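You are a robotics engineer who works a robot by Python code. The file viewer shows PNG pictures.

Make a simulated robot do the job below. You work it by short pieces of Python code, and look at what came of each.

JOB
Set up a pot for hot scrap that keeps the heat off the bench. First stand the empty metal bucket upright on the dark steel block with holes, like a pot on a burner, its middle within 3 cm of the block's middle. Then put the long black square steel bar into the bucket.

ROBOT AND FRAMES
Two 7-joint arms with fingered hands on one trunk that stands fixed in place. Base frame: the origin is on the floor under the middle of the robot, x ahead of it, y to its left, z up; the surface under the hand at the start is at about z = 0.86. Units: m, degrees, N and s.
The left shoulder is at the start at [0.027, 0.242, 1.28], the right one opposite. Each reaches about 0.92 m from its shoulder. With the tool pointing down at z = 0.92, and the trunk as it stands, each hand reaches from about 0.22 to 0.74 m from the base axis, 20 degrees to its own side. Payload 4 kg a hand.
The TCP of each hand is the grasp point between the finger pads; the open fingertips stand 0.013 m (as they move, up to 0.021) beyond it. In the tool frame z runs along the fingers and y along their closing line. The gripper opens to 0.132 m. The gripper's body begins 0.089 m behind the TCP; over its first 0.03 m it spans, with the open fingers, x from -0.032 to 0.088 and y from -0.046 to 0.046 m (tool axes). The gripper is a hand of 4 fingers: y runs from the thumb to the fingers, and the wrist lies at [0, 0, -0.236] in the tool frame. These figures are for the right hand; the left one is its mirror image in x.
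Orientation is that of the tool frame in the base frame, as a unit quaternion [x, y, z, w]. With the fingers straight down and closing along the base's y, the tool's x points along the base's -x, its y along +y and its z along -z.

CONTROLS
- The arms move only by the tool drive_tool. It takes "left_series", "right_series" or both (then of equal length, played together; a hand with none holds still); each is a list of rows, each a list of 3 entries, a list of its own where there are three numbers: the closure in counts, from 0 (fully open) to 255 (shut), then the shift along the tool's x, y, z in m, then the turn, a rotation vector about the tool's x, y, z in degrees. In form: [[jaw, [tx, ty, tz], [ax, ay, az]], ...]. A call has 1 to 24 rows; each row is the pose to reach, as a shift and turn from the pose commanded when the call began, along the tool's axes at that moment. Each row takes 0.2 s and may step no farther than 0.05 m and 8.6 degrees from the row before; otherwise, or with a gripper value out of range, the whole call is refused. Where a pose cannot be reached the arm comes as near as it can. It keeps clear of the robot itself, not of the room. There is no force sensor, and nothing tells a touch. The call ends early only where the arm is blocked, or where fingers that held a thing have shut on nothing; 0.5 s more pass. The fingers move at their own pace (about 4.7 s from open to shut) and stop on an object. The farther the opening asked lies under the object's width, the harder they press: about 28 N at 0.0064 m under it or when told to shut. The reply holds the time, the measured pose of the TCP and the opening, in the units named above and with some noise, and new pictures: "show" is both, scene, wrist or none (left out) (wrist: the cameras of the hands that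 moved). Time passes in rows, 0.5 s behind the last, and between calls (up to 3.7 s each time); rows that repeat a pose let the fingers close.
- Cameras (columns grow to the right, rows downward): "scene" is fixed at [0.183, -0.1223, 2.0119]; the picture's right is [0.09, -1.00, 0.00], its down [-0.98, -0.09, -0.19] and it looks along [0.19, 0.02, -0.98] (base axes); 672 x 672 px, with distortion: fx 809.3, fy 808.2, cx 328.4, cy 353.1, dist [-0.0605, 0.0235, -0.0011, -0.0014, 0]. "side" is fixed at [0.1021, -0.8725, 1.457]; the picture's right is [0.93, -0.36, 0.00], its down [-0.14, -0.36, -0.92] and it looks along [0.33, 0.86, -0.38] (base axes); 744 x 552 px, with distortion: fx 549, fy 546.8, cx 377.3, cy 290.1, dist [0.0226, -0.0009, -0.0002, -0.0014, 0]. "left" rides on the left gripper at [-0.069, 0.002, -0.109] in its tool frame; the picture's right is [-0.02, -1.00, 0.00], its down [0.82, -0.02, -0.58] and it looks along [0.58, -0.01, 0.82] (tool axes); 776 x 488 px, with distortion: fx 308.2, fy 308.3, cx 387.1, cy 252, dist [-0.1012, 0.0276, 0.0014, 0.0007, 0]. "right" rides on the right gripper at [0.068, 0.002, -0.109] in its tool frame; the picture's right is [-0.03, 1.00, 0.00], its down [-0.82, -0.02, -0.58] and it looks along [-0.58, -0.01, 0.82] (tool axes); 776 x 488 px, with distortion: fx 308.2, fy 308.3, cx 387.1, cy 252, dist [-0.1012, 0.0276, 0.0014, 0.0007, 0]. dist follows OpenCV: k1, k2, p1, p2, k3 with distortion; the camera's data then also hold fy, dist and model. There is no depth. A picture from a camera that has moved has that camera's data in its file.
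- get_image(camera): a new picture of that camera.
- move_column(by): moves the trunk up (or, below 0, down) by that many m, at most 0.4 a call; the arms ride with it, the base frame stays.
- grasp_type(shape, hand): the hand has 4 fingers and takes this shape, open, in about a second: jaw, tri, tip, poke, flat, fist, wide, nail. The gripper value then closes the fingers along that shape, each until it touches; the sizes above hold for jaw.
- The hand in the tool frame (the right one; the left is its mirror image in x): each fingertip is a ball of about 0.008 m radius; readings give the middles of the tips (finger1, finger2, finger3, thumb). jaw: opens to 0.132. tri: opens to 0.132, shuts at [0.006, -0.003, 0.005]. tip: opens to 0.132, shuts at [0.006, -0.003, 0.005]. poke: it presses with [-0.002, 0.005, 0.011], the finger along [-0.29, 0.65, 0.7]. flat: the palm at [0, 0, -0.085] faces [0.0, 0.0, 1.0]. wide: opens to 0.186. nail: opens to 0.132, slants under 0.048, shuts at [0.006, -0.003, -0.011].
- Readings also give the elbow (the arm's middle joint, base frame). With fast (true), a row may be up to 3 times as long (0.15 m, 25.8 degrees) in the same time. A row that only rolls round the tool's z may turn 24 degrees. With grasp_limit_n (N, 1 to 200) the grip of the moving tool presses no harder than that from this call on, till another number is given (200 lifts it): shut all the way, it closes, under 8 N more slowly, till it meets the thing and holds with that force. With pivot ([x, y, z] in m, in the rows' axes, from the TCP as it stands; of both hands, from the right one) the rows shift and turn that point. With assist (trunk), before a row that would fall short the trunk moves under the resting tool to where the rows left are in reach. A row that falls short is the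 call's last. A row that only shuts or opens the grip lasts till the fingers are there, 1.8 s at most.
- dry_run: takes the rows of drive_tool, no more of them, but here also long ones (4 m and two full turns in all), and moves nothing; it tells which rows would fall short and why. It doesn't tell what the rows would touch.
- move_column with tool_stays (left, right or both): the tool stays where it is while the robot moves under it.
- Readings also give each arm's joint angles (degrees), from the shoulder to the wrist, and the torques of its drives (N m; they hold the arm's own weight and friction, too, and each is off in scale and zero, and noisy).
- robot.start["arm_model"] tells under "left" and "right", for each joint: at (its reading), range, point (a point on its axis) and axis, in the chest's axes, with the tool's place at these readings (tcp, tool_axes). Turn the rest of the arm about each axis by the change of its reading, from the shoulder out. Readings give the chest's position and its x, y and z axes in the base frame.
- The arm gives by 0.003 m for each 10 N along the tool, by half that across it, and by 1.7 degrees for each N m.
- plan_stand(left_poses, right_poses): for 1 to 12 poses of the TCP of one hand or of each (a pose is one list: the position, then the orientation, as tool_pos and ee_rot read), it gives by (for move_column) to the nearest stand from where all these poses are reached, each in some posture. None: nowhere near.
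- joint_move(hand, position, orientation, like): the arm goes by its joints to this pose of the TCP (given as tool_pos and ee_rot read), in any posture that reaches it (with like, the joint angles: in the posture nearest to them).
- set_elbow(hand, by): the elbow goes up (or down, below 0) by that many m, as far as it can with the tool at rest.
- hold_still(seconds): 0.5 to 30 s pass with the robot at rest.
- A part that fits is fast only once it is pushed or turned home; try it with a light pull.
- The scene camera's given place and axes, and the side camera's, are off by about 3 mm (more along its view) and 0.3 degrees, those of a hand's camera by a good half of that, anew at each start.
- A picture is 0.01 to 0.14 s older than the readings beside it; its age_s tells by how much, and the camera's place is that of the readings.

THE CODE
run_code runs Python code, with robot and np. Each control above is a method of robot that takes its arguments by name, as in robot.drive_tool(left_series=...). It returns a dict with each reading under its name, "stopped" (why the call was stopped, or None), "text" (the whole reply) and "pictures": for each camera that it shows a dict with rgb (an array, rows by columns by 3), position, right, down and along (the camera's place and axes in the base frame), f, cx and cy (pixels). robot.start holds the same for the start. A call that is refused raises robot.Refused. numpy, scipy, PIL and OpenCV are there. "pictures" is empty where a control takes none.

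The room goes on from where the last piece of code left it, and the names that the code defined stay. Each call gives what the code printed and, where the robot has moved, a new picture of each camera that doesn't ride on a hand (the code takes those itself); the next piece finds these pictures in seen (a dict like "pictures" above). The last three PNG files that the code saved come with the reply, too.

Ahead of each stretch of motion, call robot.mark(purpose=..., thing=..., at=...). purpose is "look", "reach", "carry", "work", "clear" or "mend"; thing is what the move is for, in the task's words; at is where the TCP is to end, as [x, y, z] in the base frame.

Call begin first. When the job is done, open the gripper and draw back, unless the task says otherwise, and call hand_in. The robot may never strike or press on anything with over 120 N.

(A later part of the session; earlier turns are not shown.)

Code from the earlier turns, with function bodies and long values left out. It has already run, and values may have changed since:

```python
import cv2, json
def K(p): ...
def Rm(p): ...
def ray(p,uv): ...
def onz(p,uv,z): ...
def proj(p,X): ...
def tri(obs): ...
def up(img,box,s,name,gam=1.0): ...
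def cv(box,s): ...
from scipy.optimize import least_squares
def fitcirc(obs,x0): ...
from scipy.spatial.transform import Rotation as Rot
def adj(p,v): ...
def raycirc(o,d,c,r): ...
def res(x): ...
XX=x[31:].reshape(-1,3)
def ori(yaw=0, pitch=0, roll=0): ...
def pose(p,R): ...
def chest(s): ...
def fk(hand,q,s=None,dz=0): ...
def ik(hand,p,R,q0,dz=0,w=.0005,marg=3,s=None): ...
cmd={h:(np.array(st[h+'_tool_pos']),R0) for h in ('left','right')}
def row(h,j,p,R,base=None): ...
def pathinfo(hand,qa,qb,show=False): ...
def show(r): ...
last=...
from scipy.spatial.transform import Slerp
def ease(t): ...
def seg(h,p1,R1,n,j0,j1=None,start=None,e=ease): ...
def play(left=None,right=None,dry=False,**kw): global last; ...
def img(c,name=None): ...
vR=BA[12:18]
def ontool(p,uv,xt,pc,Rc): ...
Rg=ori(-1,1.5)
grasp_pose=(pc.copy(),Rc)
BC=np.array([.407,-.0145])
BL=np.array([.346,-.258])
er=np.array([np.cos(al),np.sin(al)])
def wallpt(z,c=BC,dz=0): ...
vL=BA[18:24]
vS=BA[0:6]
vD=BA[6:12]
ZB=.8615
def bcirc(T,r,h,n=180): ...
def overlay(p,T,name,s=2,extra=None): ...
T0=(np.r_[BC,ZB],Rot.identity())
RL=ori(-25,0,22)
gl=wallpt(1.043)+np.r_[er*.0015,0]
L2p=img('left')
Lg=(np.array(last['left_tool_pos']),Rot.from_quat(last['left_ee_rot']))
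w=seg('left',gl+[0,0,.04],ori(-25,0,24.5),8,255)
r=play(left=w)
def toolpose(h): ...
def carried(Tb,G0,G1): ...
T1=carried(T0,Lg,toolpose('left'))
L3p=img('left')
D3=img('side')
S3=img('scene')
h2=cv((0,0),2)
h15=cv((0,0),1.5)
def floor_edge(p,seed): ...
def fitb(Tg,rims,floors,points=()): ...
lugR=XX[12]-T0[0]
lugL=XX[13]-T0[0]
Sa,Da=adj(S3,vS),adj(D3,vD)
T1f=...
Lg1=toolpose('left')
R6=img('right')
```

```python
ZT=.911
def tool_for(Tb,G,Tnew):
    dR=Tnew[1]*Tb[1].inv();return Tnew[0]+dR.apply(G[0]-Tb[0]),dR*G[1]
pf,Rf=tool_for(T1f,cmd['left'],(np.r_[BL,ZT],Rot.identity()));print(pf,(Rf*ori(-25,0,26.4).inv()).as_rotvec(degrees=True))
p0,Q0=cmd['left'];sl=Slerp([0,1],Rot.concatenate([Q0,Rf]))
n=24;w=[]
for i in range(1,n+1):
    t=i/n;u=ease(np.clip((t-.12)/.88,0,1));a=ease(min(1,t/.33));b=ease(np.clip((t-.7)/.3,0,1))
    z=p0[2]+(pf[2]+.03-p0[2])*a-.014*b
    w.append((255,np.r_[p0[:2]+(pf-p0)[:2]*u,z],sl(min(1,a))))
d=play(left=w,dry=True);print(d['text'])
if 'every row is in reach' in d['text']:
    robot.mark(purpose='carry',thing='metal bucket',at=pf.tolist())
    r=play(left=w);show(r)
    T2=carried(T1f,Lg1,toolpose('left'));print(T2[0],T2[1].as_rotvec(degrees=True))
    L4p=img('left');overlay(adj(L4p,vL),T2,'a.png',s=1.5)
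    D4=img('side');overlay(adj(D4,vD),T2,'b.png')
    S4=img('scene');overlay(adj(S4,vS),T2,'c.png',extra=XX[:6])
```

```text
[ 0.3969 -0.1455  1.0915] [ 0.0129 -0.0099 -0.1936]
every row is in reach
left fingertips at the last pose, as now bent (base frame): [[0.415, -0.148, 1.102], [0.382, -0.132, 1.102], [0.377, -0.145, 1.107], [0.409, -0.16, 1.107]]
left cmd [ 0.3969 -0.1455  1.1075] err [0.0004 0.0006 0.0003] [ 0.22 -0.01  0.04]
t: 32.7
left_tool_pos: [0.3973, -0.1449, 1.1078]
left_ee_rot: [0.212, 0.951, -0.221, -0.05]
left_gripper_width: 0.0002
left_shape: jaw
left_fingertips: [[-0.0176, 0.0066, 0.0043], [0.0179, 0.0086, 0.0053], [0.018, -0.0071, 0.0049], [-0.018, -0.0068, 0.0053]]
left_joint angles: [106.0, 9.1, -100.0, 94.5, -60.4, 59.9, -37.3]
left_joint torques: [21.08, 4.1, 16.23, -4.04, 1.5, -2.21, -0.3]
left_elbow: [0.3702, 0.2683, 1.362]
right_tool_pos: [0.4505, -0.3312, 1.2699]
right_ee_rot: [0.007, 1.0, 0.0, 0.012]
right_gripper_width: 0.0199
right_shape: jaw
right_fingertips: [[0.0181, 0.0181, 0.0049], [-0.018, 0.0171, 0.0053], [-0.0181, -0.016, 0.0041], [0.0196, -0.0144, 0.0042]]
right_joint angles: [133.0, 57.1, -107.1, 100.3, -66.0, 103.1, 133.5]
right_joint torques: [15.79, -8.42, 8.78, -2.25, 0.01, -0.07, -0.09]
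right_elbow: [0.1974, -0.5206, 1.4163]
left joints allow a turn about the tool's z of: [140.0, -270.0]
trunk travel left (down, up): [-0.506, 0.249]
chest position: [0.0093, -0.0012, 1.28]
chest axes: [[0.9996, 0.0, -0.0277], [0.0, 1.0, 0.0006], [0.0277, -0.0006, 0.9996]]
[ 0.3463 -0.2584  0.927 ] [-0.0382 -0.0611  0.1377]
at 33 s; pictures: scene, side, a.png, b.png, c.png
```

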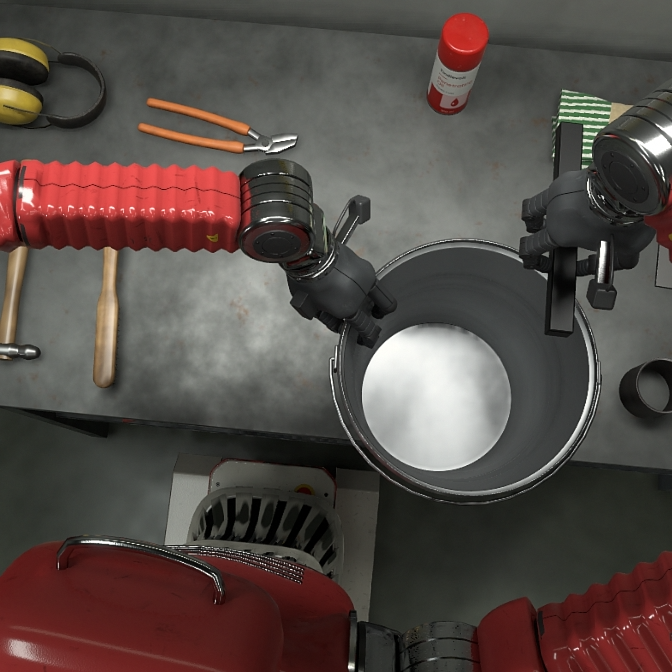

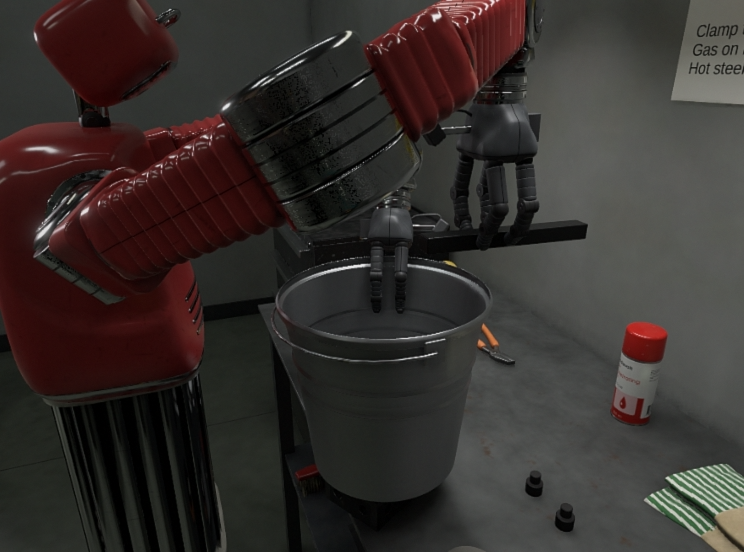

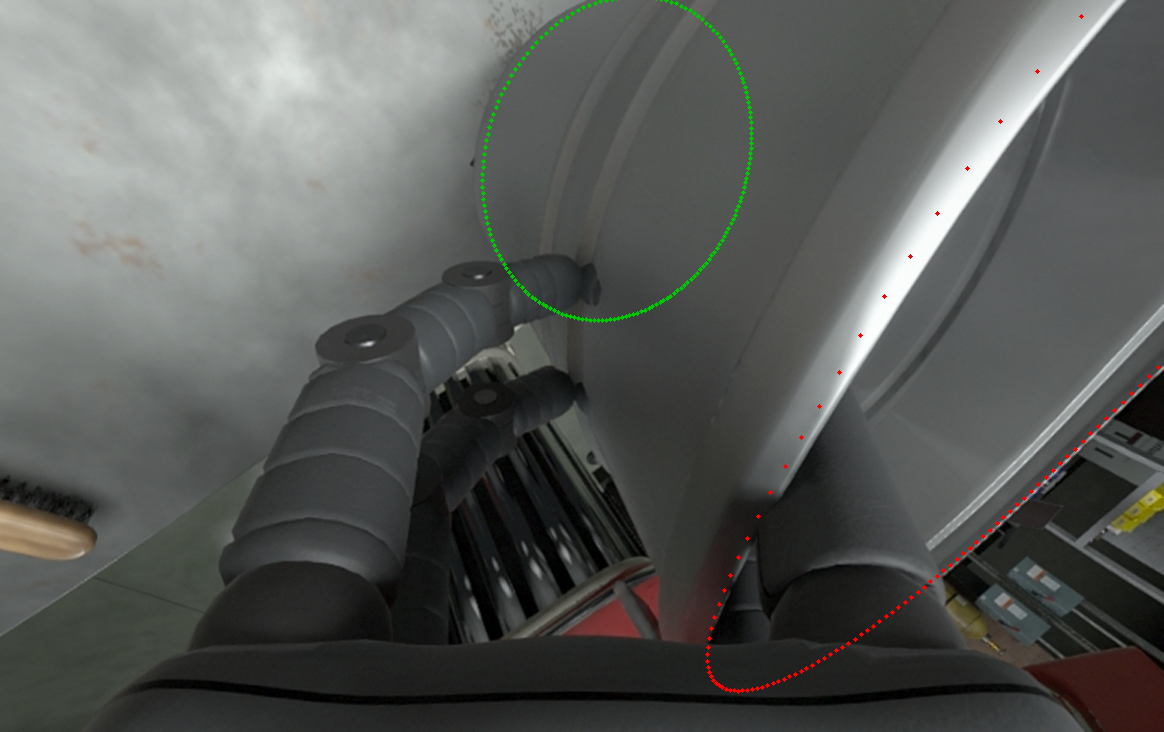

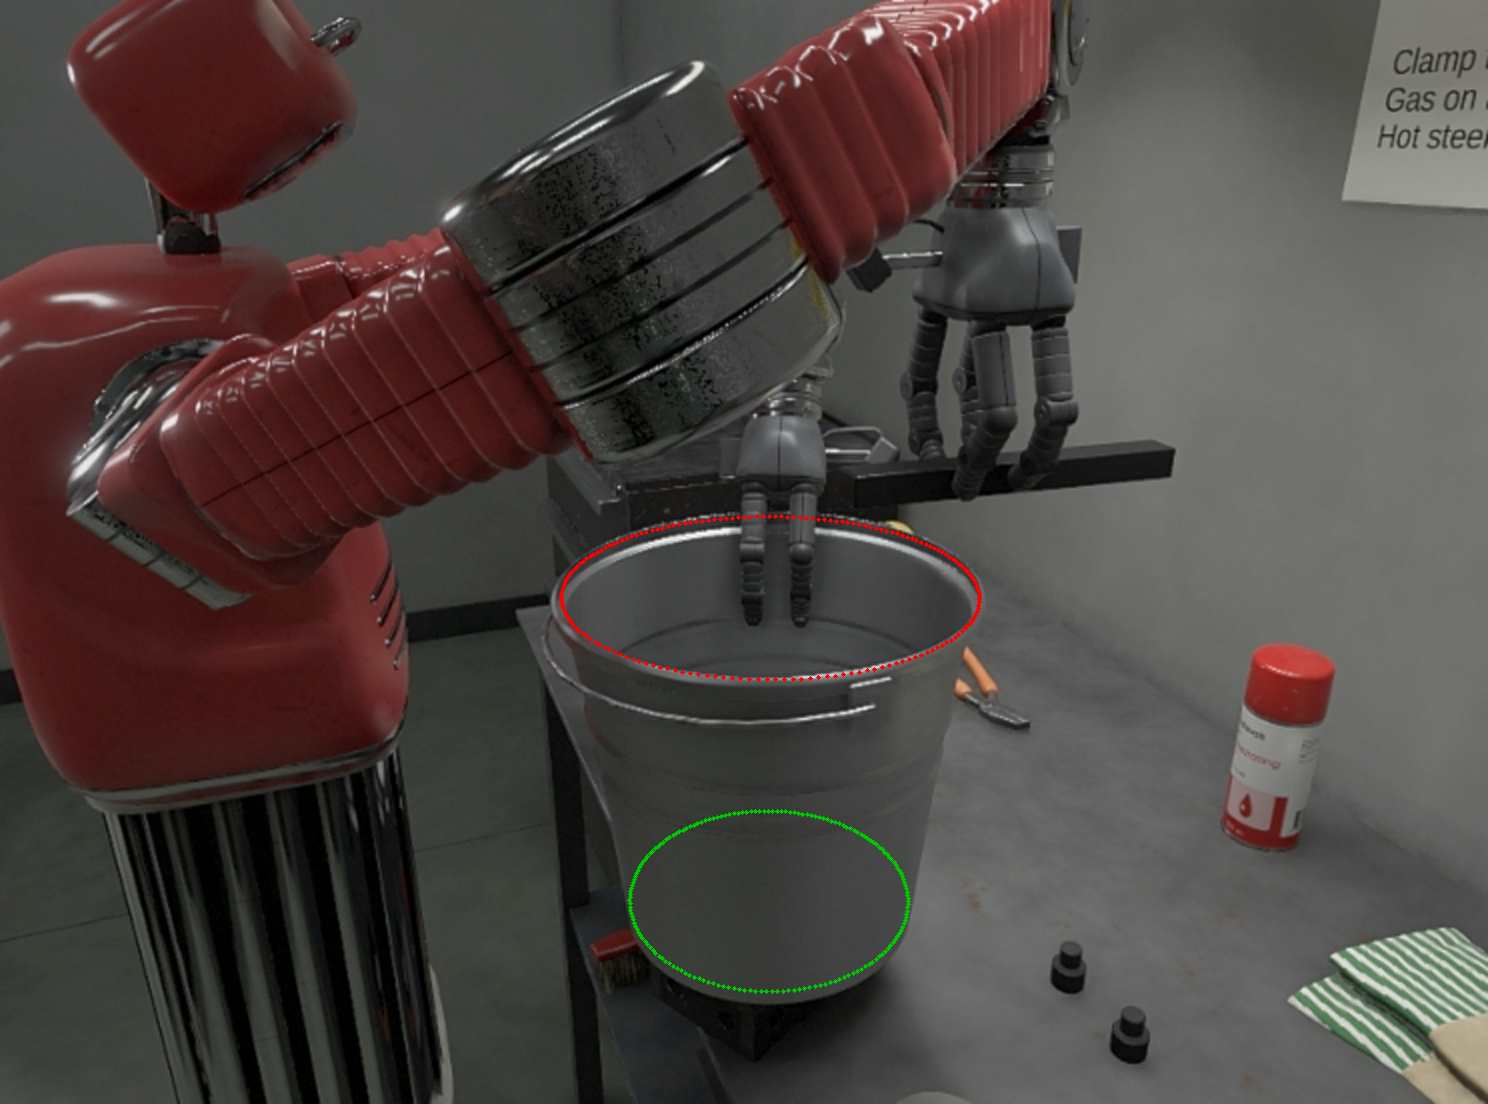

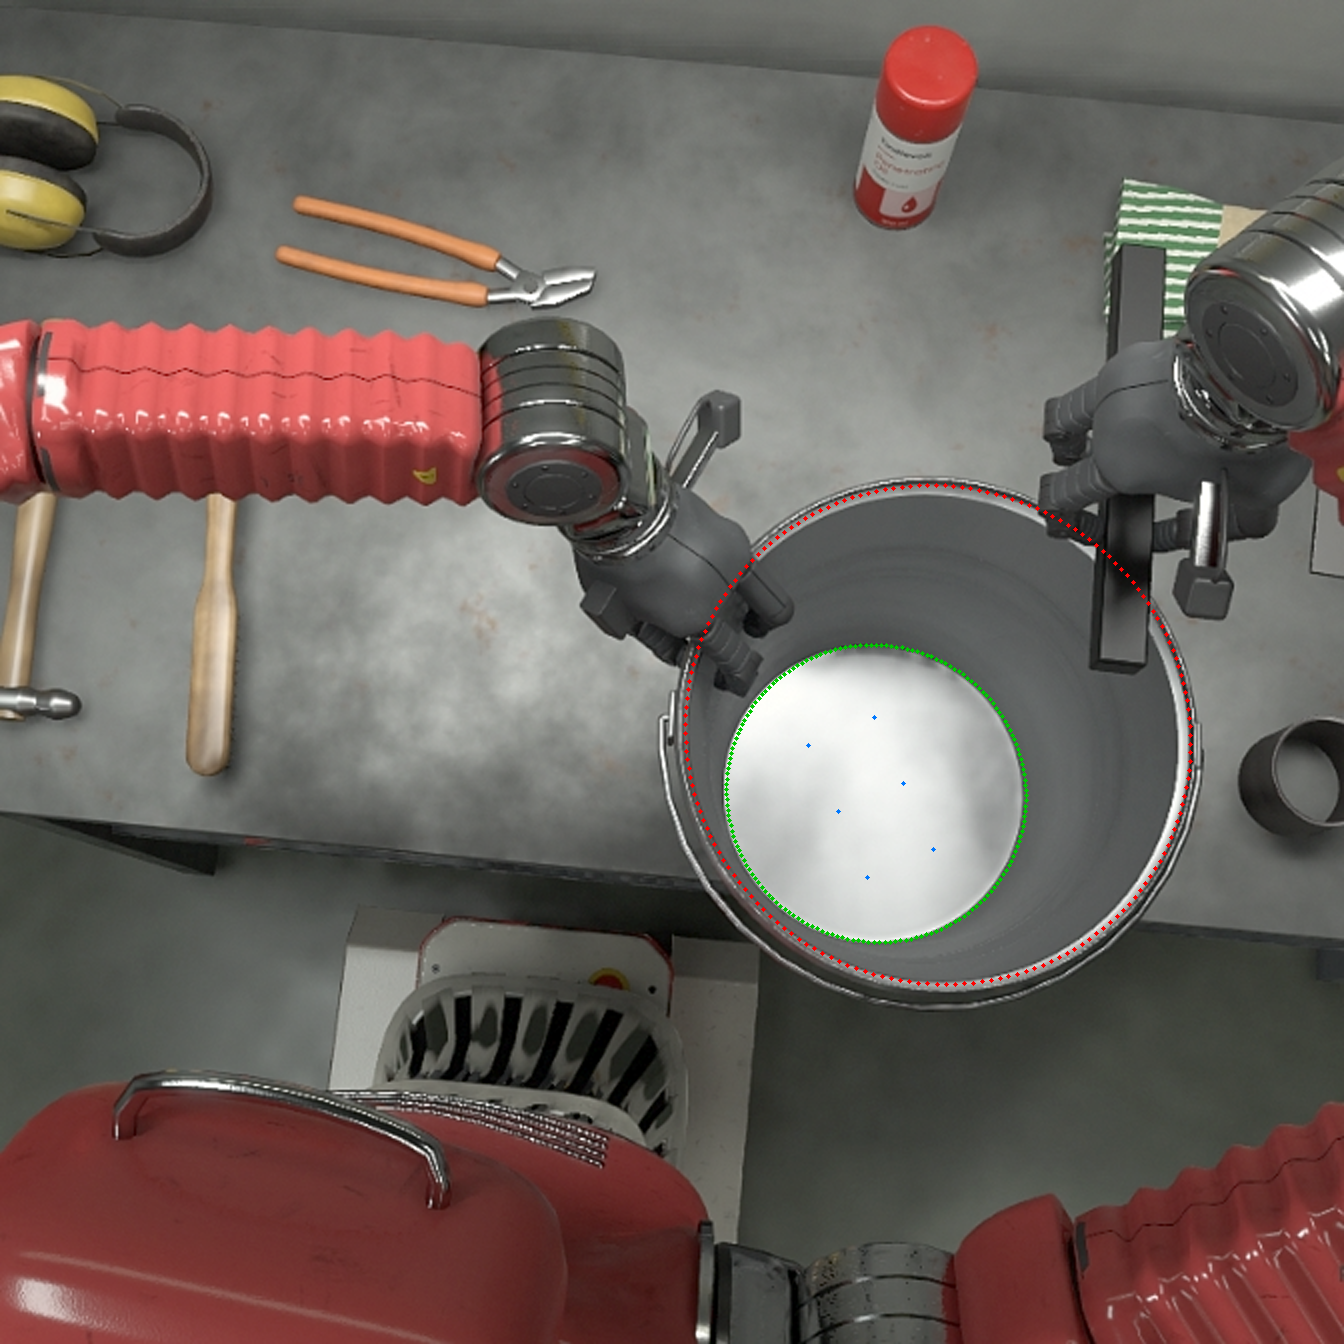

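```python
robot.mark(purpose='carry',thing='metal bucket',at=pf.tolist())
Rset=ori(-25.2,0,25)
w=seg('left',pf,Rf,7,255)
w[-2]=(255,w[-2][1],ori(-25.2,0,25.9));w[-1]=(255,w[-1][1],Rset)
r=play(left=w);show(r)
T3=(np.r_[BL,ZT],Rot.identity())
L5p=img('left');overlay(adj(L5p,vL),T3,'a.png',s=1.5)
D5=img('side');overlay(adj(D5,vD),T3,'b.png')
```

```text
left cmd [ 0.3969 -0.1455  1.0915] err [0.0003 0.0009 0.0033] [-0.66  0.75  0.09]
t: 34.8
left_tool_pos: [0.3972, -0.1446, 1.0948]
left_ee_rot: [0.211, 0.951, -0.218, -0.052]
left_gripper_width: 0.0002
left_shape: jaw
left_fingertips: [[-0.0176, 0.0066, 0.0043], [0.0175, 0.0082, 0.0041], [0.018, -0.0071, 0.0049], [-0.018, -0.0068, 0.0053]]
left_joint angles: [105.1, 8.7, -101.1, 94.4, -61.3, 58.8, -37.4]
left_joint torques: [19.8, 3.22, 14.63, -3.54, 1.14, -1.55, -0.34]
left_elbow: [0.3723, 0.2679, 1.3584]
right_tool_pos: [0.4503, -0.3311, 1.2702]
right_ee_rot: [0.007, 1.0, 0.0, 0.012]
right_gripper_width: 0.0199
right_shape: jaw
right_fingertips: [[0.0181, 0.0181, 0.0049], [-0.018, 0.0171, 0.0053], [-0.0181, -0.016, 0.0041], [0.0196, -0.0144, 0.0042]]
right_joint angles: [133.0, 57.1, -107.1, 100.3, -66.0, 103.1, 133.5]
right_joint torques: [15.75, -9.16, 8.49, -2.28, 0.01, -0.12, -0.07]
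right_elbow: [0.1974, -0.5206, 1.4163]
left joints allow a turn about the tool's z of: [140.0, -270.0]
trunk travel left (down, up): [-0.506, 0.249]
chest position: [0.0091, -0.0011, 1.28]
chest axes: [[0.9996, 0.0, -0.0276], [0.0, 1.0, 0.0005], [0.0276, -0.0005, 0.9996]]
at 35 s; pictures: scene, side, a.png, b.png
```

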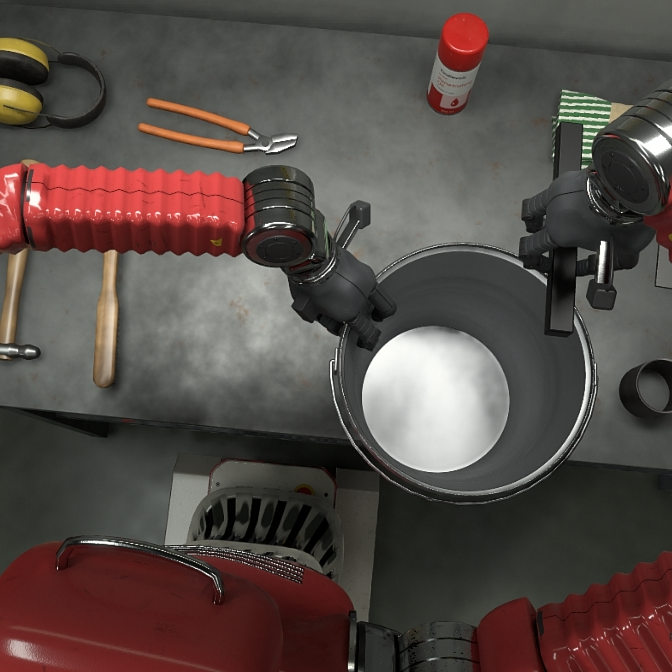

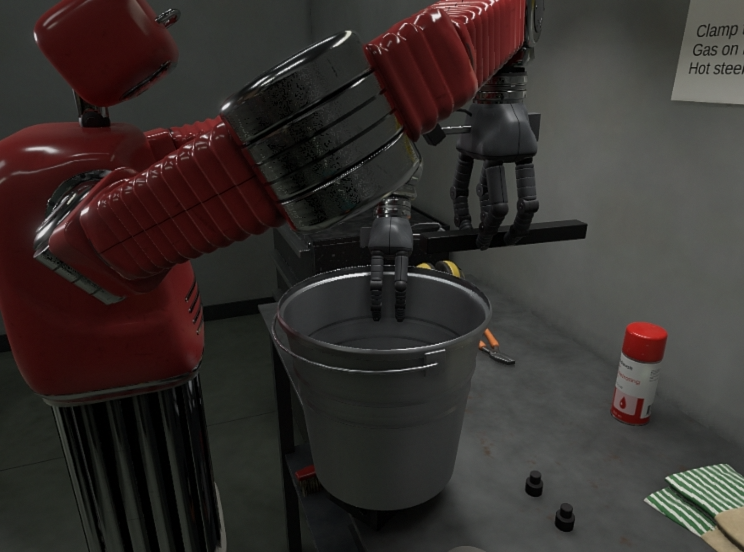

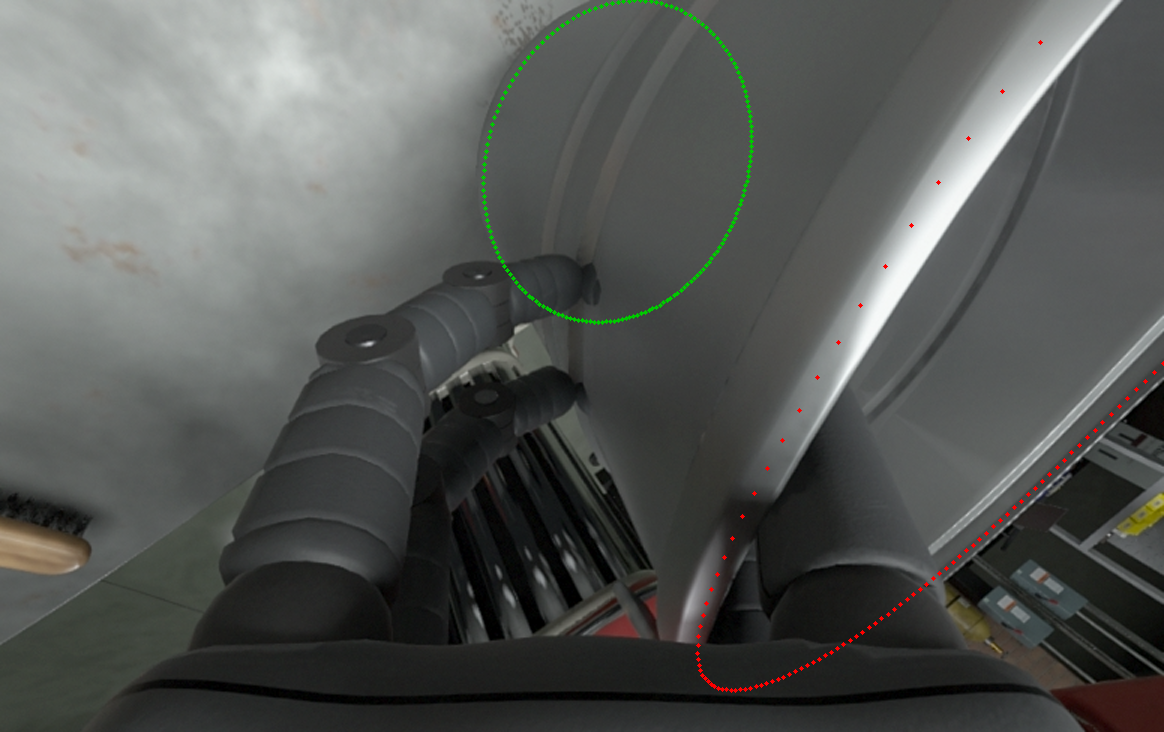

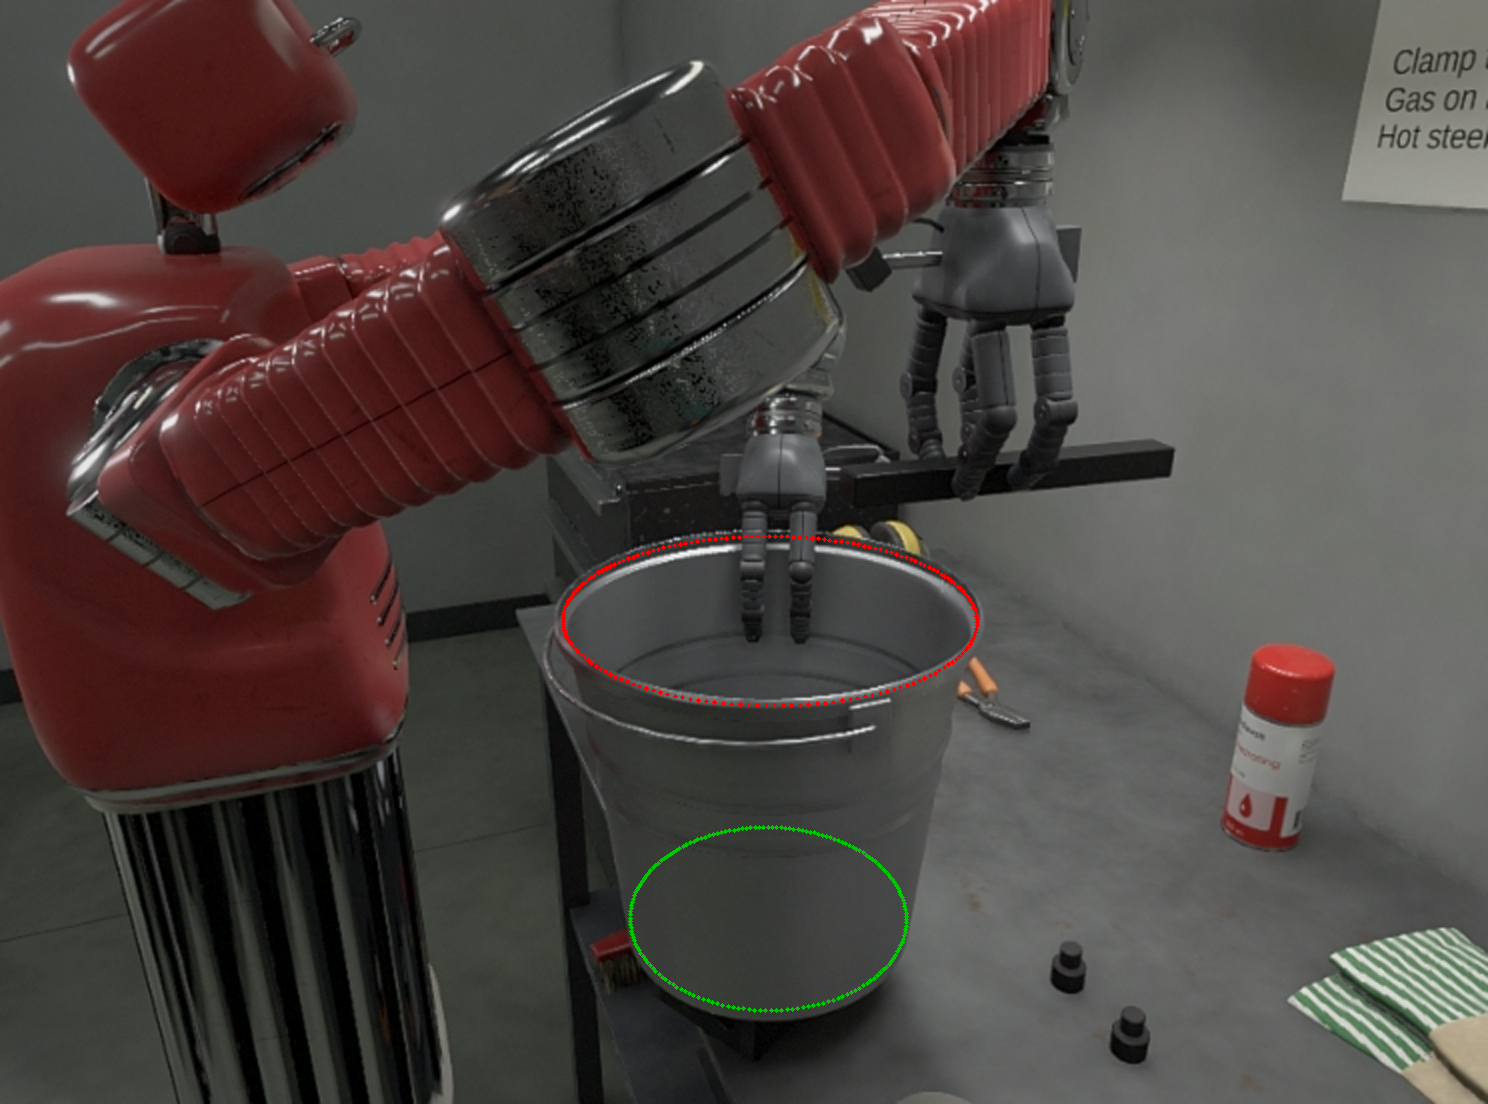

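```python
r=robot.get_image(camera='left');print(r['text'])
```

```text
taken
at 35 s; pictures: none, as the robot has not moved
```

```python
robot.mark(purpose='clear',thing='metal bucket',at=[.42,.12,1.25])
pe=pf+[0,0,-.002];Re=ori(-25.2,0,22)
w=seg('left',pe,Re,4,255)+[(160,pe,Re)]
r=play(left=w);show(r)
L6p=img('left');overlay(adj(L6p,vL),T3,'a.png',s=1.5)
S6=img('scene');overlay(adj(S6,vS),T3,'b.png',extra=XX[:6])
```

```text
left cmd [ 0.3969 -0.1455  1.0895] err [-0.0004  0.0004  0.0018] [-0.18  0.11  0.13]
t: 37.4
left_tool_pos: [0.3965, -0.1451, 1.0913]
left_ee_rot: [0.213, 0.958, -0.188, -0.042]
left_gripper_width: 0.0496
left_shape: jaw
left_fingertips: [[-0.0184, 0.032, 0.0054], [0.0176, 0.0318, 0.0051], [0.0176, -0.0321, 0.006], [-0.0174, -0.0329, 0.0044]]
left_joint angles: [105.8, 6.9, -101.1, 94.1, -63.8, 61.3, -34.7]
left_joint torques: [17.68, 2.74, 10.9, -3.15, 0.28, -0.37, -0.31]
left_elbow: [0.3696, 0.2525, 1.3612]
right_tool_pos: [0.4515, -0.3307, 1.2693]
right_ee_rot: [0.007, 1.0, -0.001, 0.012]
right_gripper_width: 0.0198
right_shape: jaw
right_fingertips: [[0.0181, 0.0181, 0.0049], [-0.018, 0.0171, 0.0053], [-0.0181, -0.016, 0.0041], [0.0187, -0.0168, 0.0036]]
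right_joint angles: [133.0, 57.1, -107.1, 100.3, -66.0, 103.1, 133.5]
right_joint torques: [15.79, -9.28, 8.76, -2.29, 0.01, -0.1, -0.11]
right_elbow: [0.1974, -0.5206, 1.4163]
left joints allow a turn about the tool's z of: [140.0, -260.0]
trunk travel left (down, up): [-0.506, 0.249]
chest position: [0.0088, -0.0004, 1.2777]
chest axes: [[0.9996, 0.0, -0.0272], [0.0, 1.0, 0.0004], [0.0272, -0.0004, 0.9996]]
at 37 s; pictures: scene, side, a.png, b.png
```

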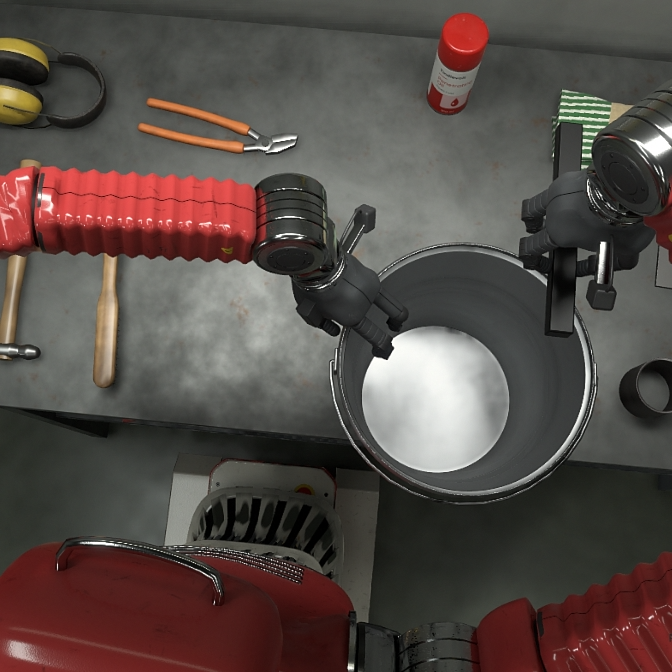

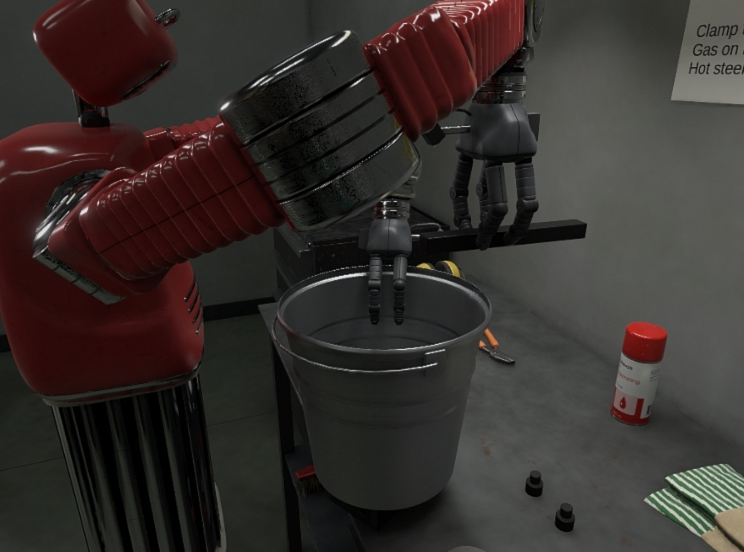

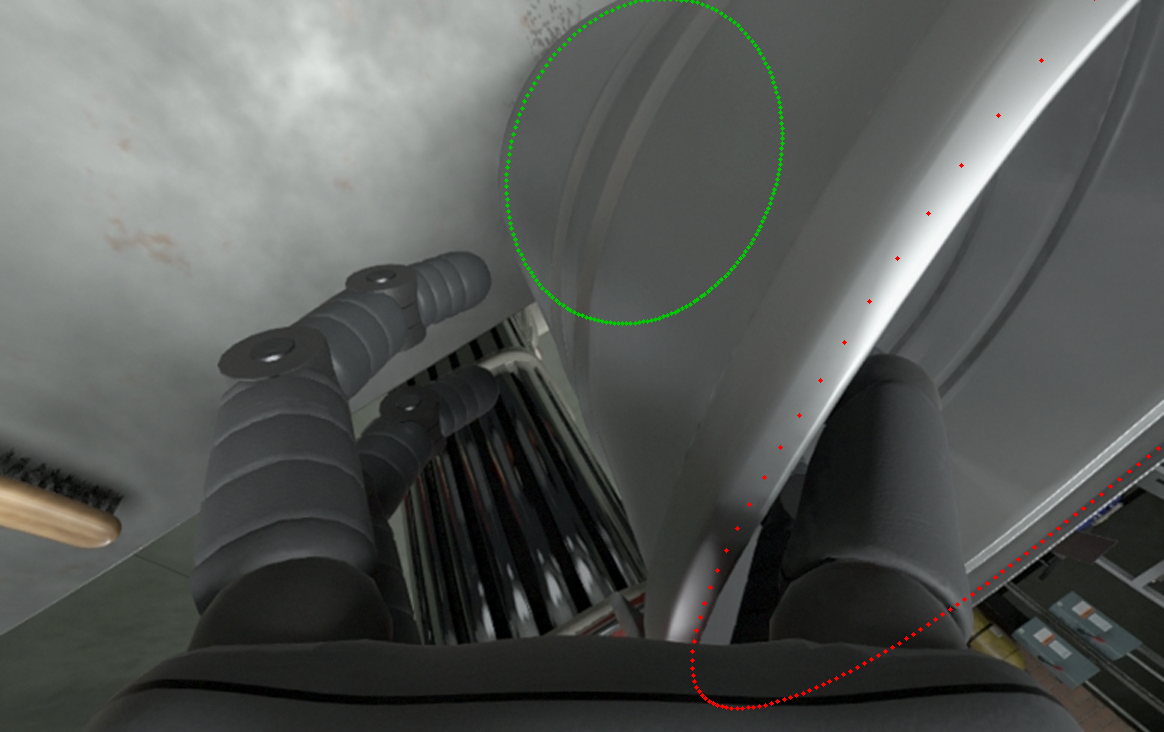

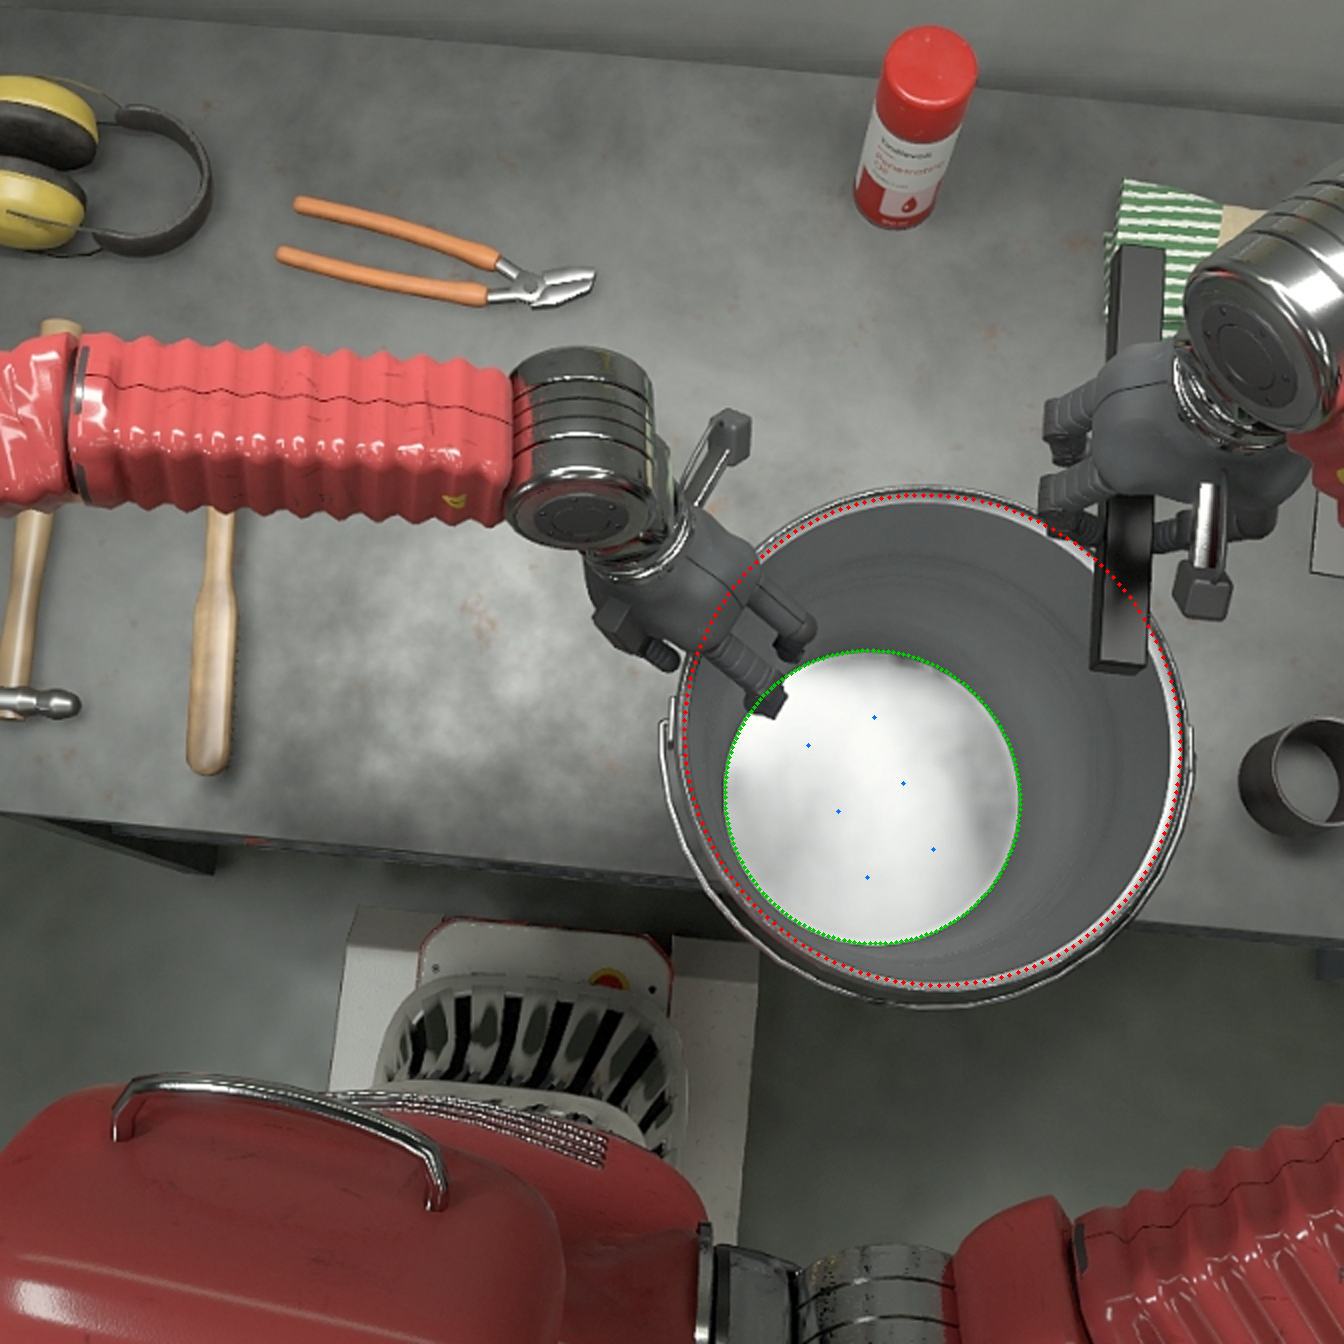

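```python
Sa,Da=adj(S6,vS),adj(D5,vD)
pr,Rr_=toolpose('right')
cs=[]
for a,b in [((1092,655),(841,472)),((1147,662),(857,481)),((1117,245),(1152,442)),((1165,249),(1174,449))]:
    X,e=tri([(Sa,h2(*a)),(Da,h2(*b))]);cs.append(Rr_.inv().apply(X-pr));print(X,e,cs[-1])
bar0=np.array([[.538,-.184,.8795],[.5378,-.2067,.8795],[.7568,-.1878,.8795],[.7566,-.2102,.8795]])
print(grasp_pose[1].inv().apply(bar0-grasp_pose[0]))
R7=img('right','a.png')
def sim(hand,q,poses,dz=0,W=None):
    q=np.array(q,float);out=[];W=np.ones(7) if W is None else W
    for p,R in poses:
        for it in range(6):
            a,b,pt,ax=fk(hand,q,last,dz)
            J=np.r_[np.cross(ax,a-pt).T,ax.T]*W
            e=np.r_[p-a,(R*b.inv()).as_rotvec()]
            q=q+np.degrees(W*(np.linalg.pinv(J)@e))
        out.append(q.copy())
    return np.array(out)
w=seg('right',(.45,-.33,1.27),Rg,30,255,start=(np.array([.622,-.199,.945]),Rg))
print(sim('right',[94.5, 26.0, -113.4, 67.9, -79.6, 69.9, 130.5],[x[1:] for x in w])[-1], last['right_joint angles'])
for yaw in (-20,0,15,28):
    Rn=ori(yaw,-23);pn=np.r_[BL-.022*np.array([np.cos(np.radians(yaw)),np.sin(np.radians(yaw))]),.994]
    w1=seg('right',pn+[0,0,.27],Rn,15,255);w2=seg('right',pn,Rn,20,255,start=w1[-1][1:])
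    Q=sim('right',last['right_joint angles'],[x[1:] for x in w1+w2])
    print(yaw,Q[14].round(),Q[-1].round(),fk('right',Q[-1],last)[2][[3,5]].ravel())
```

```text
[ 0.3693 -0.314   1.271 ] [array([-0.6,  1.2]), array([ 1. , -0.3])] [ 0.0823  0.0156 -0.0037]
[ 0.3675 -0.3396  1.2733] [array([-0.8,  1.5]), array([ 1.4, -0.4])] [ 0.0838 -0.0101 -0.006 ]
[ 0.5852 -0.3197  1.2684] [array([ 0.2, -0.3]), array([-0.2,  0.1])] [-0.1334  0.0129  0.0041]
[ 0.5835 -0.343   1.2704] [array([-0.4,  0.5]), array([ 0.5, -0.2])] [-0.1322 -0.0104  0.0021]
[[ 0.0855  0.0123 -0.0062]
 [ 0.0855 -0.0104 -0.0061]
 [-0.1332  0.0111 -0.0009]
 [-0.1333 -0.0113 -0.0009]]
[ 132.1944   57.3121 -105.9934  100.6132  -66.406   103.3055  134.1125] [133.0, 57.1, -107.1, 100.3, -66.0, 103.1, 133.5]
-20 [ 135.   56. -109.  111.  -40.  104.  167.] [ 109.   58. -124.  120.  -68.   75.  162.] [ 0.2307 -0.5301  1.3262  0.4121 -0.2821  1.2115]
0 [ 133.   53. -108.  111.  -42.  109.  150.] [ 108.   55. -122.  120.  -70.   81.  148.] [ 0.2495 -0.5158  1.3266  0.4163 -0.2581  1.2115]
15 [ 132.   51. -106.  111.  -44.  112.  137.] [ 107.   52. -121.  120.  -73.   85.  137.] [ 0.2609 -0.5061  1.3264  0.414  -0.2398  1.2115]
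28 [ 132.   50. -105.  112.  -47.  115.  126.] [ 106.   51. -120.  122.  -77.   88.  128.] [ 0.2689 -0.499   1.3258  0.4081 -0.225   1.2115]
at 37 s; pictures: a.png
```

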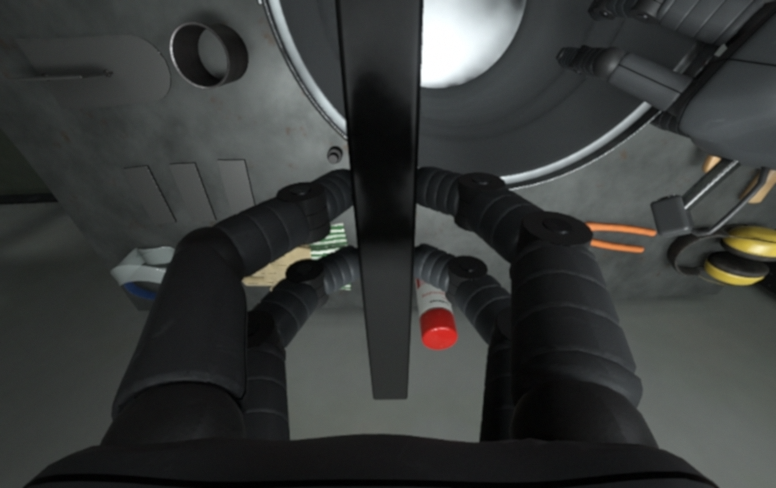

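```python
nt=np.array([.085,.001,-.0072]);ft=np.array([-.1333,.0005,.0026]);u=(ft-nt)/np.linalg.norm(ft-nt);dn=np.array([u[2],0,-u[0]])
barT=np.array([e+s*np.array([0,.0113,0])+k*dn*.017 for e in (nt,ft) for s in (-1,1) for k in (0,1)])
ZF=.9205
def rin(z): return .1014+.111*(z-ZF)
tt=np.linspace(0,2*np.pi,720);rimP=np.c_[BL[0]+.134*np.cos(tt),BL[1]+.134*np.sin(tt),np.full(720,1.167)]
def clear(p,R,q):
    X=R.apply(barT)+p;g=rin(X[:,2])-np.hypot(*(X[:,:2]-BL).T)
    g=np.where(X[:,2]>1.175,np.maximum(g,X[:,2]-1.175),g)
    _,_,pt,ax=fk('right',q,last);W,E=pt[5],pt[3]
    d=rimP-W;a=d@ax[5];rad=np.linalg.norm(d-np.outer(a,ax[5]),axis=1)
    cw=np.hypot(np.maximum(abs(a)-.042,0),np.maximum(rad-.038,0)).min()-.005
    f=(E-W)/np.linalg.norm(E-W);s=np.clip(d@f,.03,.33);cf=np.linalg.norm(d-np.outer(s,f),axis=1).min()-.055-.005
    dt=R.inv().apply(rimP-p);ch=np.hypot(np.maximum(np.hypot(dt[:,0],dt[:,1])-.05,0),np.maximum(np.maximum(dt[:,2]+.0,-.21-dt[:,2]),0)).min()-.005
    cam=R.apply([.09,0,-.11])+p
    return dict(near=g[:4].min().round(4),far=g[4:].min().round(4),floor=(X[:,2].min()-ZF).round(4),wrist=cw.round(3),fore=cf.round(3),hand=ch.round(3),cam=(rin(cam[2])-np.hypot(*(cam[:2]-BL))).round(3))
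for yaw in (0,10):
  for pit in (-22,-24,-26,-28):
    Rn=ori(yaw,pit);X=Rn.apply(barT);e=np.array([np.cos(np.radians(yaw)),np.sin(np.radians(yaw))])
    z=ZF-X[:,2].min();best=None
    for o in np.arange(-.04,0,.0005):
        pn=np.r_[BL+o*e,z];Y=X+pn;g=(rin(Y[:,2])-np.hypot(*(Y[:,:2]-BL).T)).min()
        if best is None or g>best[0]:best=(g,pn)
    pn=best[1]
    w1=seg('right',pn+[0,0,.27],Rn,15,255);w2=seg('right',pn,Rn,20,255,start=w1[-1][1:])
    Q=sim('right',last['right_joint angles'],[x[1:] for x in w1+w2])
    print(yaw,pit,pn,{k:float(v) for k,v in clear(pn,Rn,Q[-1]).items()},Q[:,5].max().round())
```

```text
0 -22 [ 0.322  -0.258   0.9883] {'near': 0.0036, 'far': 0.0038, 'floor': 0.0, 'wrist': 0.019, 'fore': 0.032, 'hand': 0.028, 'cam': 0.058} 108.0
0 -24 [ 0.322  -0.258   0.9923] {'near': 0.0052, 'far': 0.0057, 'floor': 0.0, 'wrist': 0.013, 'fore': 0.029, 'hand': 0.022, 'cam': 0.063} 110.0
0 -26 [ 0.3225 -0.258   0.9962] {'near': 0.0074, 'far': 0.0072, 'floor': 0.0, 'wrist': 0.007, 'fore': 0.024, 'hand': 0.016, 'cam': 0.069} 111.0
0 -28 [ 0.3225 -0.258   1.    ] {'near': 0.0092, 'far': 0.0093, 'floor': 0.0, 'wrist': 0.001, 'fore': 0.019, 'hand': 0.011, 'cam': 0.074} 112.0
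10 -22 [ 0.3224 -0.2622  0.9883] {'near': 0.0036, 'far': 0.0038, 'floor': 0.0, 'wrist': 0.019, 'fore': 0.036, 'hand': 0.028, 'cam': 0.058} 110.0
10 -24 [ 0.3224 -0.2622  0.9923] {'near': 0.0052, 'far': 0.0057, 'floor': 0.0, 'wrist': 0.013, 'fore': 0.032, 'hand': 0.022, 'cam': 0.063} 112.0
10 -26 [ 0.3229 -0.2621  0.9962] {'near': 0.0074, 'far': 0.0072, 'floor': 0.0, 'wrist': 0.006, 'fore': 0.027, 'hand': 0.016, 'cam': 0.069} 113.0
10 -28 [ 0.3229 -0.2621  1.    ] {'near': 0.0092, 'far': 0.0093, 'floor': 0.0, 'wrist': 0.001, 'fore': 0.022, 'hand': 0.011, 'cam': 0.074} 114.0
at 37 s; pictures: none, as the robot has not moved
```

```python
pl0,Ql0=cmd['left'];pl1=np.array([.44,.06,1.26])
robot.mark(purpose='clear',thing='metal bucket',at=pl1.tolist())
n=18;wl=[]
for i in range(1,n+1):
    t=i/n;a=ease(min(1,t/.7));b=ease(np.clip((t-.45)/.55,0,1))
    upv=np.r_[er*.111*.17,pl1[2]-pl0[2]]
    wl.append((160-60*min(1,t*2),pl0+upv*a+(pl1-pl0-upv)*b,Ql0))
r=play(left=wl)
assert not r['stopped']
yaw=5;Rn=ori(yaw,-24);e=np.array([np.cos(np.radians(yaw)),np.sin(np.radians(yaw))]);pn=np.r_[BL-.024*e,.9923]
p0,Q0=cmd['right'];sl=Slerp([0,1],Rot.concatenate([Q0,Rn]));n=24;wr=[]
for i in range(1,n+1):
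    t=i/n;a=ease(min(1,t/.5));b=ease(np.clip((t-.42)/.58,0,1))
    wr.append((255,np.r_[p0[:2]+(pn-p0)[:2]*a,p0[2]+(1.05-p0[2])*b],sl(min(1,a))))
Q=sim('right',last['right_joint angles'],[x[1:] for x in wr])
C=[clear(x[1],x[2],q) for x,q in zip(wr,Q)];mins={k:float(min(c[k] for c in C)) for k in C[0]};print(mins)
d=play(right=wr,dry=True);print(d['text'])
if 'every row is in reach' in d['text'] and min(mins.values())>.008:
    robot.mark(purpose='carry',thing='long black square steel bar',at=pn.tolist())
    r=play(right=wr);show(r)
    pr,Rr_=toolpose('right');BX=Rr_.apply(barT)+pr
    R8=img('right');overlay(adj(R8,vR),T3,'a.png',s=1.5,extra=BX)
    L8=img('left');overlay(adj(L8,vL),T3,'b.png',s=1.5)
    S8=img('scene');overlay(adj(S8,vS),T3,'c.png',extra=BX)
```

```text
left cmd [0.44 0.06 1.26] err [-0.0004  0.0009  0.0015] [-0.07  0.11  0.23]
{'near': 0.0116, 'far': 0.0121, 'floor': 0.0577, 'wrist': 0.055, 'fore': 0.07, 'hand': 0.042, 'cam': 0.07}
every row is in reach
right fingertips at the last pose, as now bent (base frame): [[0.302, -0.244, 1.053], [0.335, -0.242, 1.038], [0.338, -0.275, 1.039], [0.305, -0.278, 1.054]]
right cmd [ 0.3221 -0.2601  1.05  ] err [-0.0001 -0.0003 -0.0004] [0.12 0.15 0.01]
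t: 46.4
left_tool_pos: [0.4392, 0.0604, 1.2619]
left_ee_rot: [0.214, 0.958, -0.187, -0.041]
left_gripper_width: 0.0785
left_shape: jaw
left_fingertips: [[-0.0181, 0.0478, 0.0051], [0.0182, 0.0484, 0.0052], [0.0179, -0.048, 0.0045], [-0.0175, -0.0485, 0.0043]]
left_joint angles: [115.4, 33.9, -89.3, 95.5, -51.6, 87.5, -49.7]
left_joint torques: [16.75, -0.63, 10.64, -3.8, 0.32, -0.27, -0.28]
left_elbow: [0.3087, 0.4119, 1.4064]
right_tool_pos: [0.322, -0.2604, 1.0496]
right_ee_rot: [-0.043, 0.977, -0.008, -0.209]
right_gripper_width: 0.0198
right_shape: jaw
right_fingertips: [[0.0178, 0.0168, 0.0051], [-0.018, 0.0171, 0.0053], [-0.0181, -0.016, 0.0041], [0.0182, -0.0168, 0.0039]]
right_joint angles: [115.5, 54.4, -121.2, 120.8, -63.7, 87.3, 143.3]
right_joint torques: [14.99, -3.84, 7.78, -0.46, 0.85, 0.9, -0.11]
right_elbow: [0.2399, -0.5153, 1.3559]
right joints allow a turn about the tool's z of: [30.0, -320.0]
trunk travel left (down, up): [-0.506, 0.249]
chest position: [0.0086, -0.0003, 1.2774]
chest axes: [[0.9996, 0.0, -0.0271], [0.0, 1.0, 0.0003], [0.0271, -0.0003, 0.9996]]
at 46 s; pictures: scene, side, a.png, b.png, c.png
```

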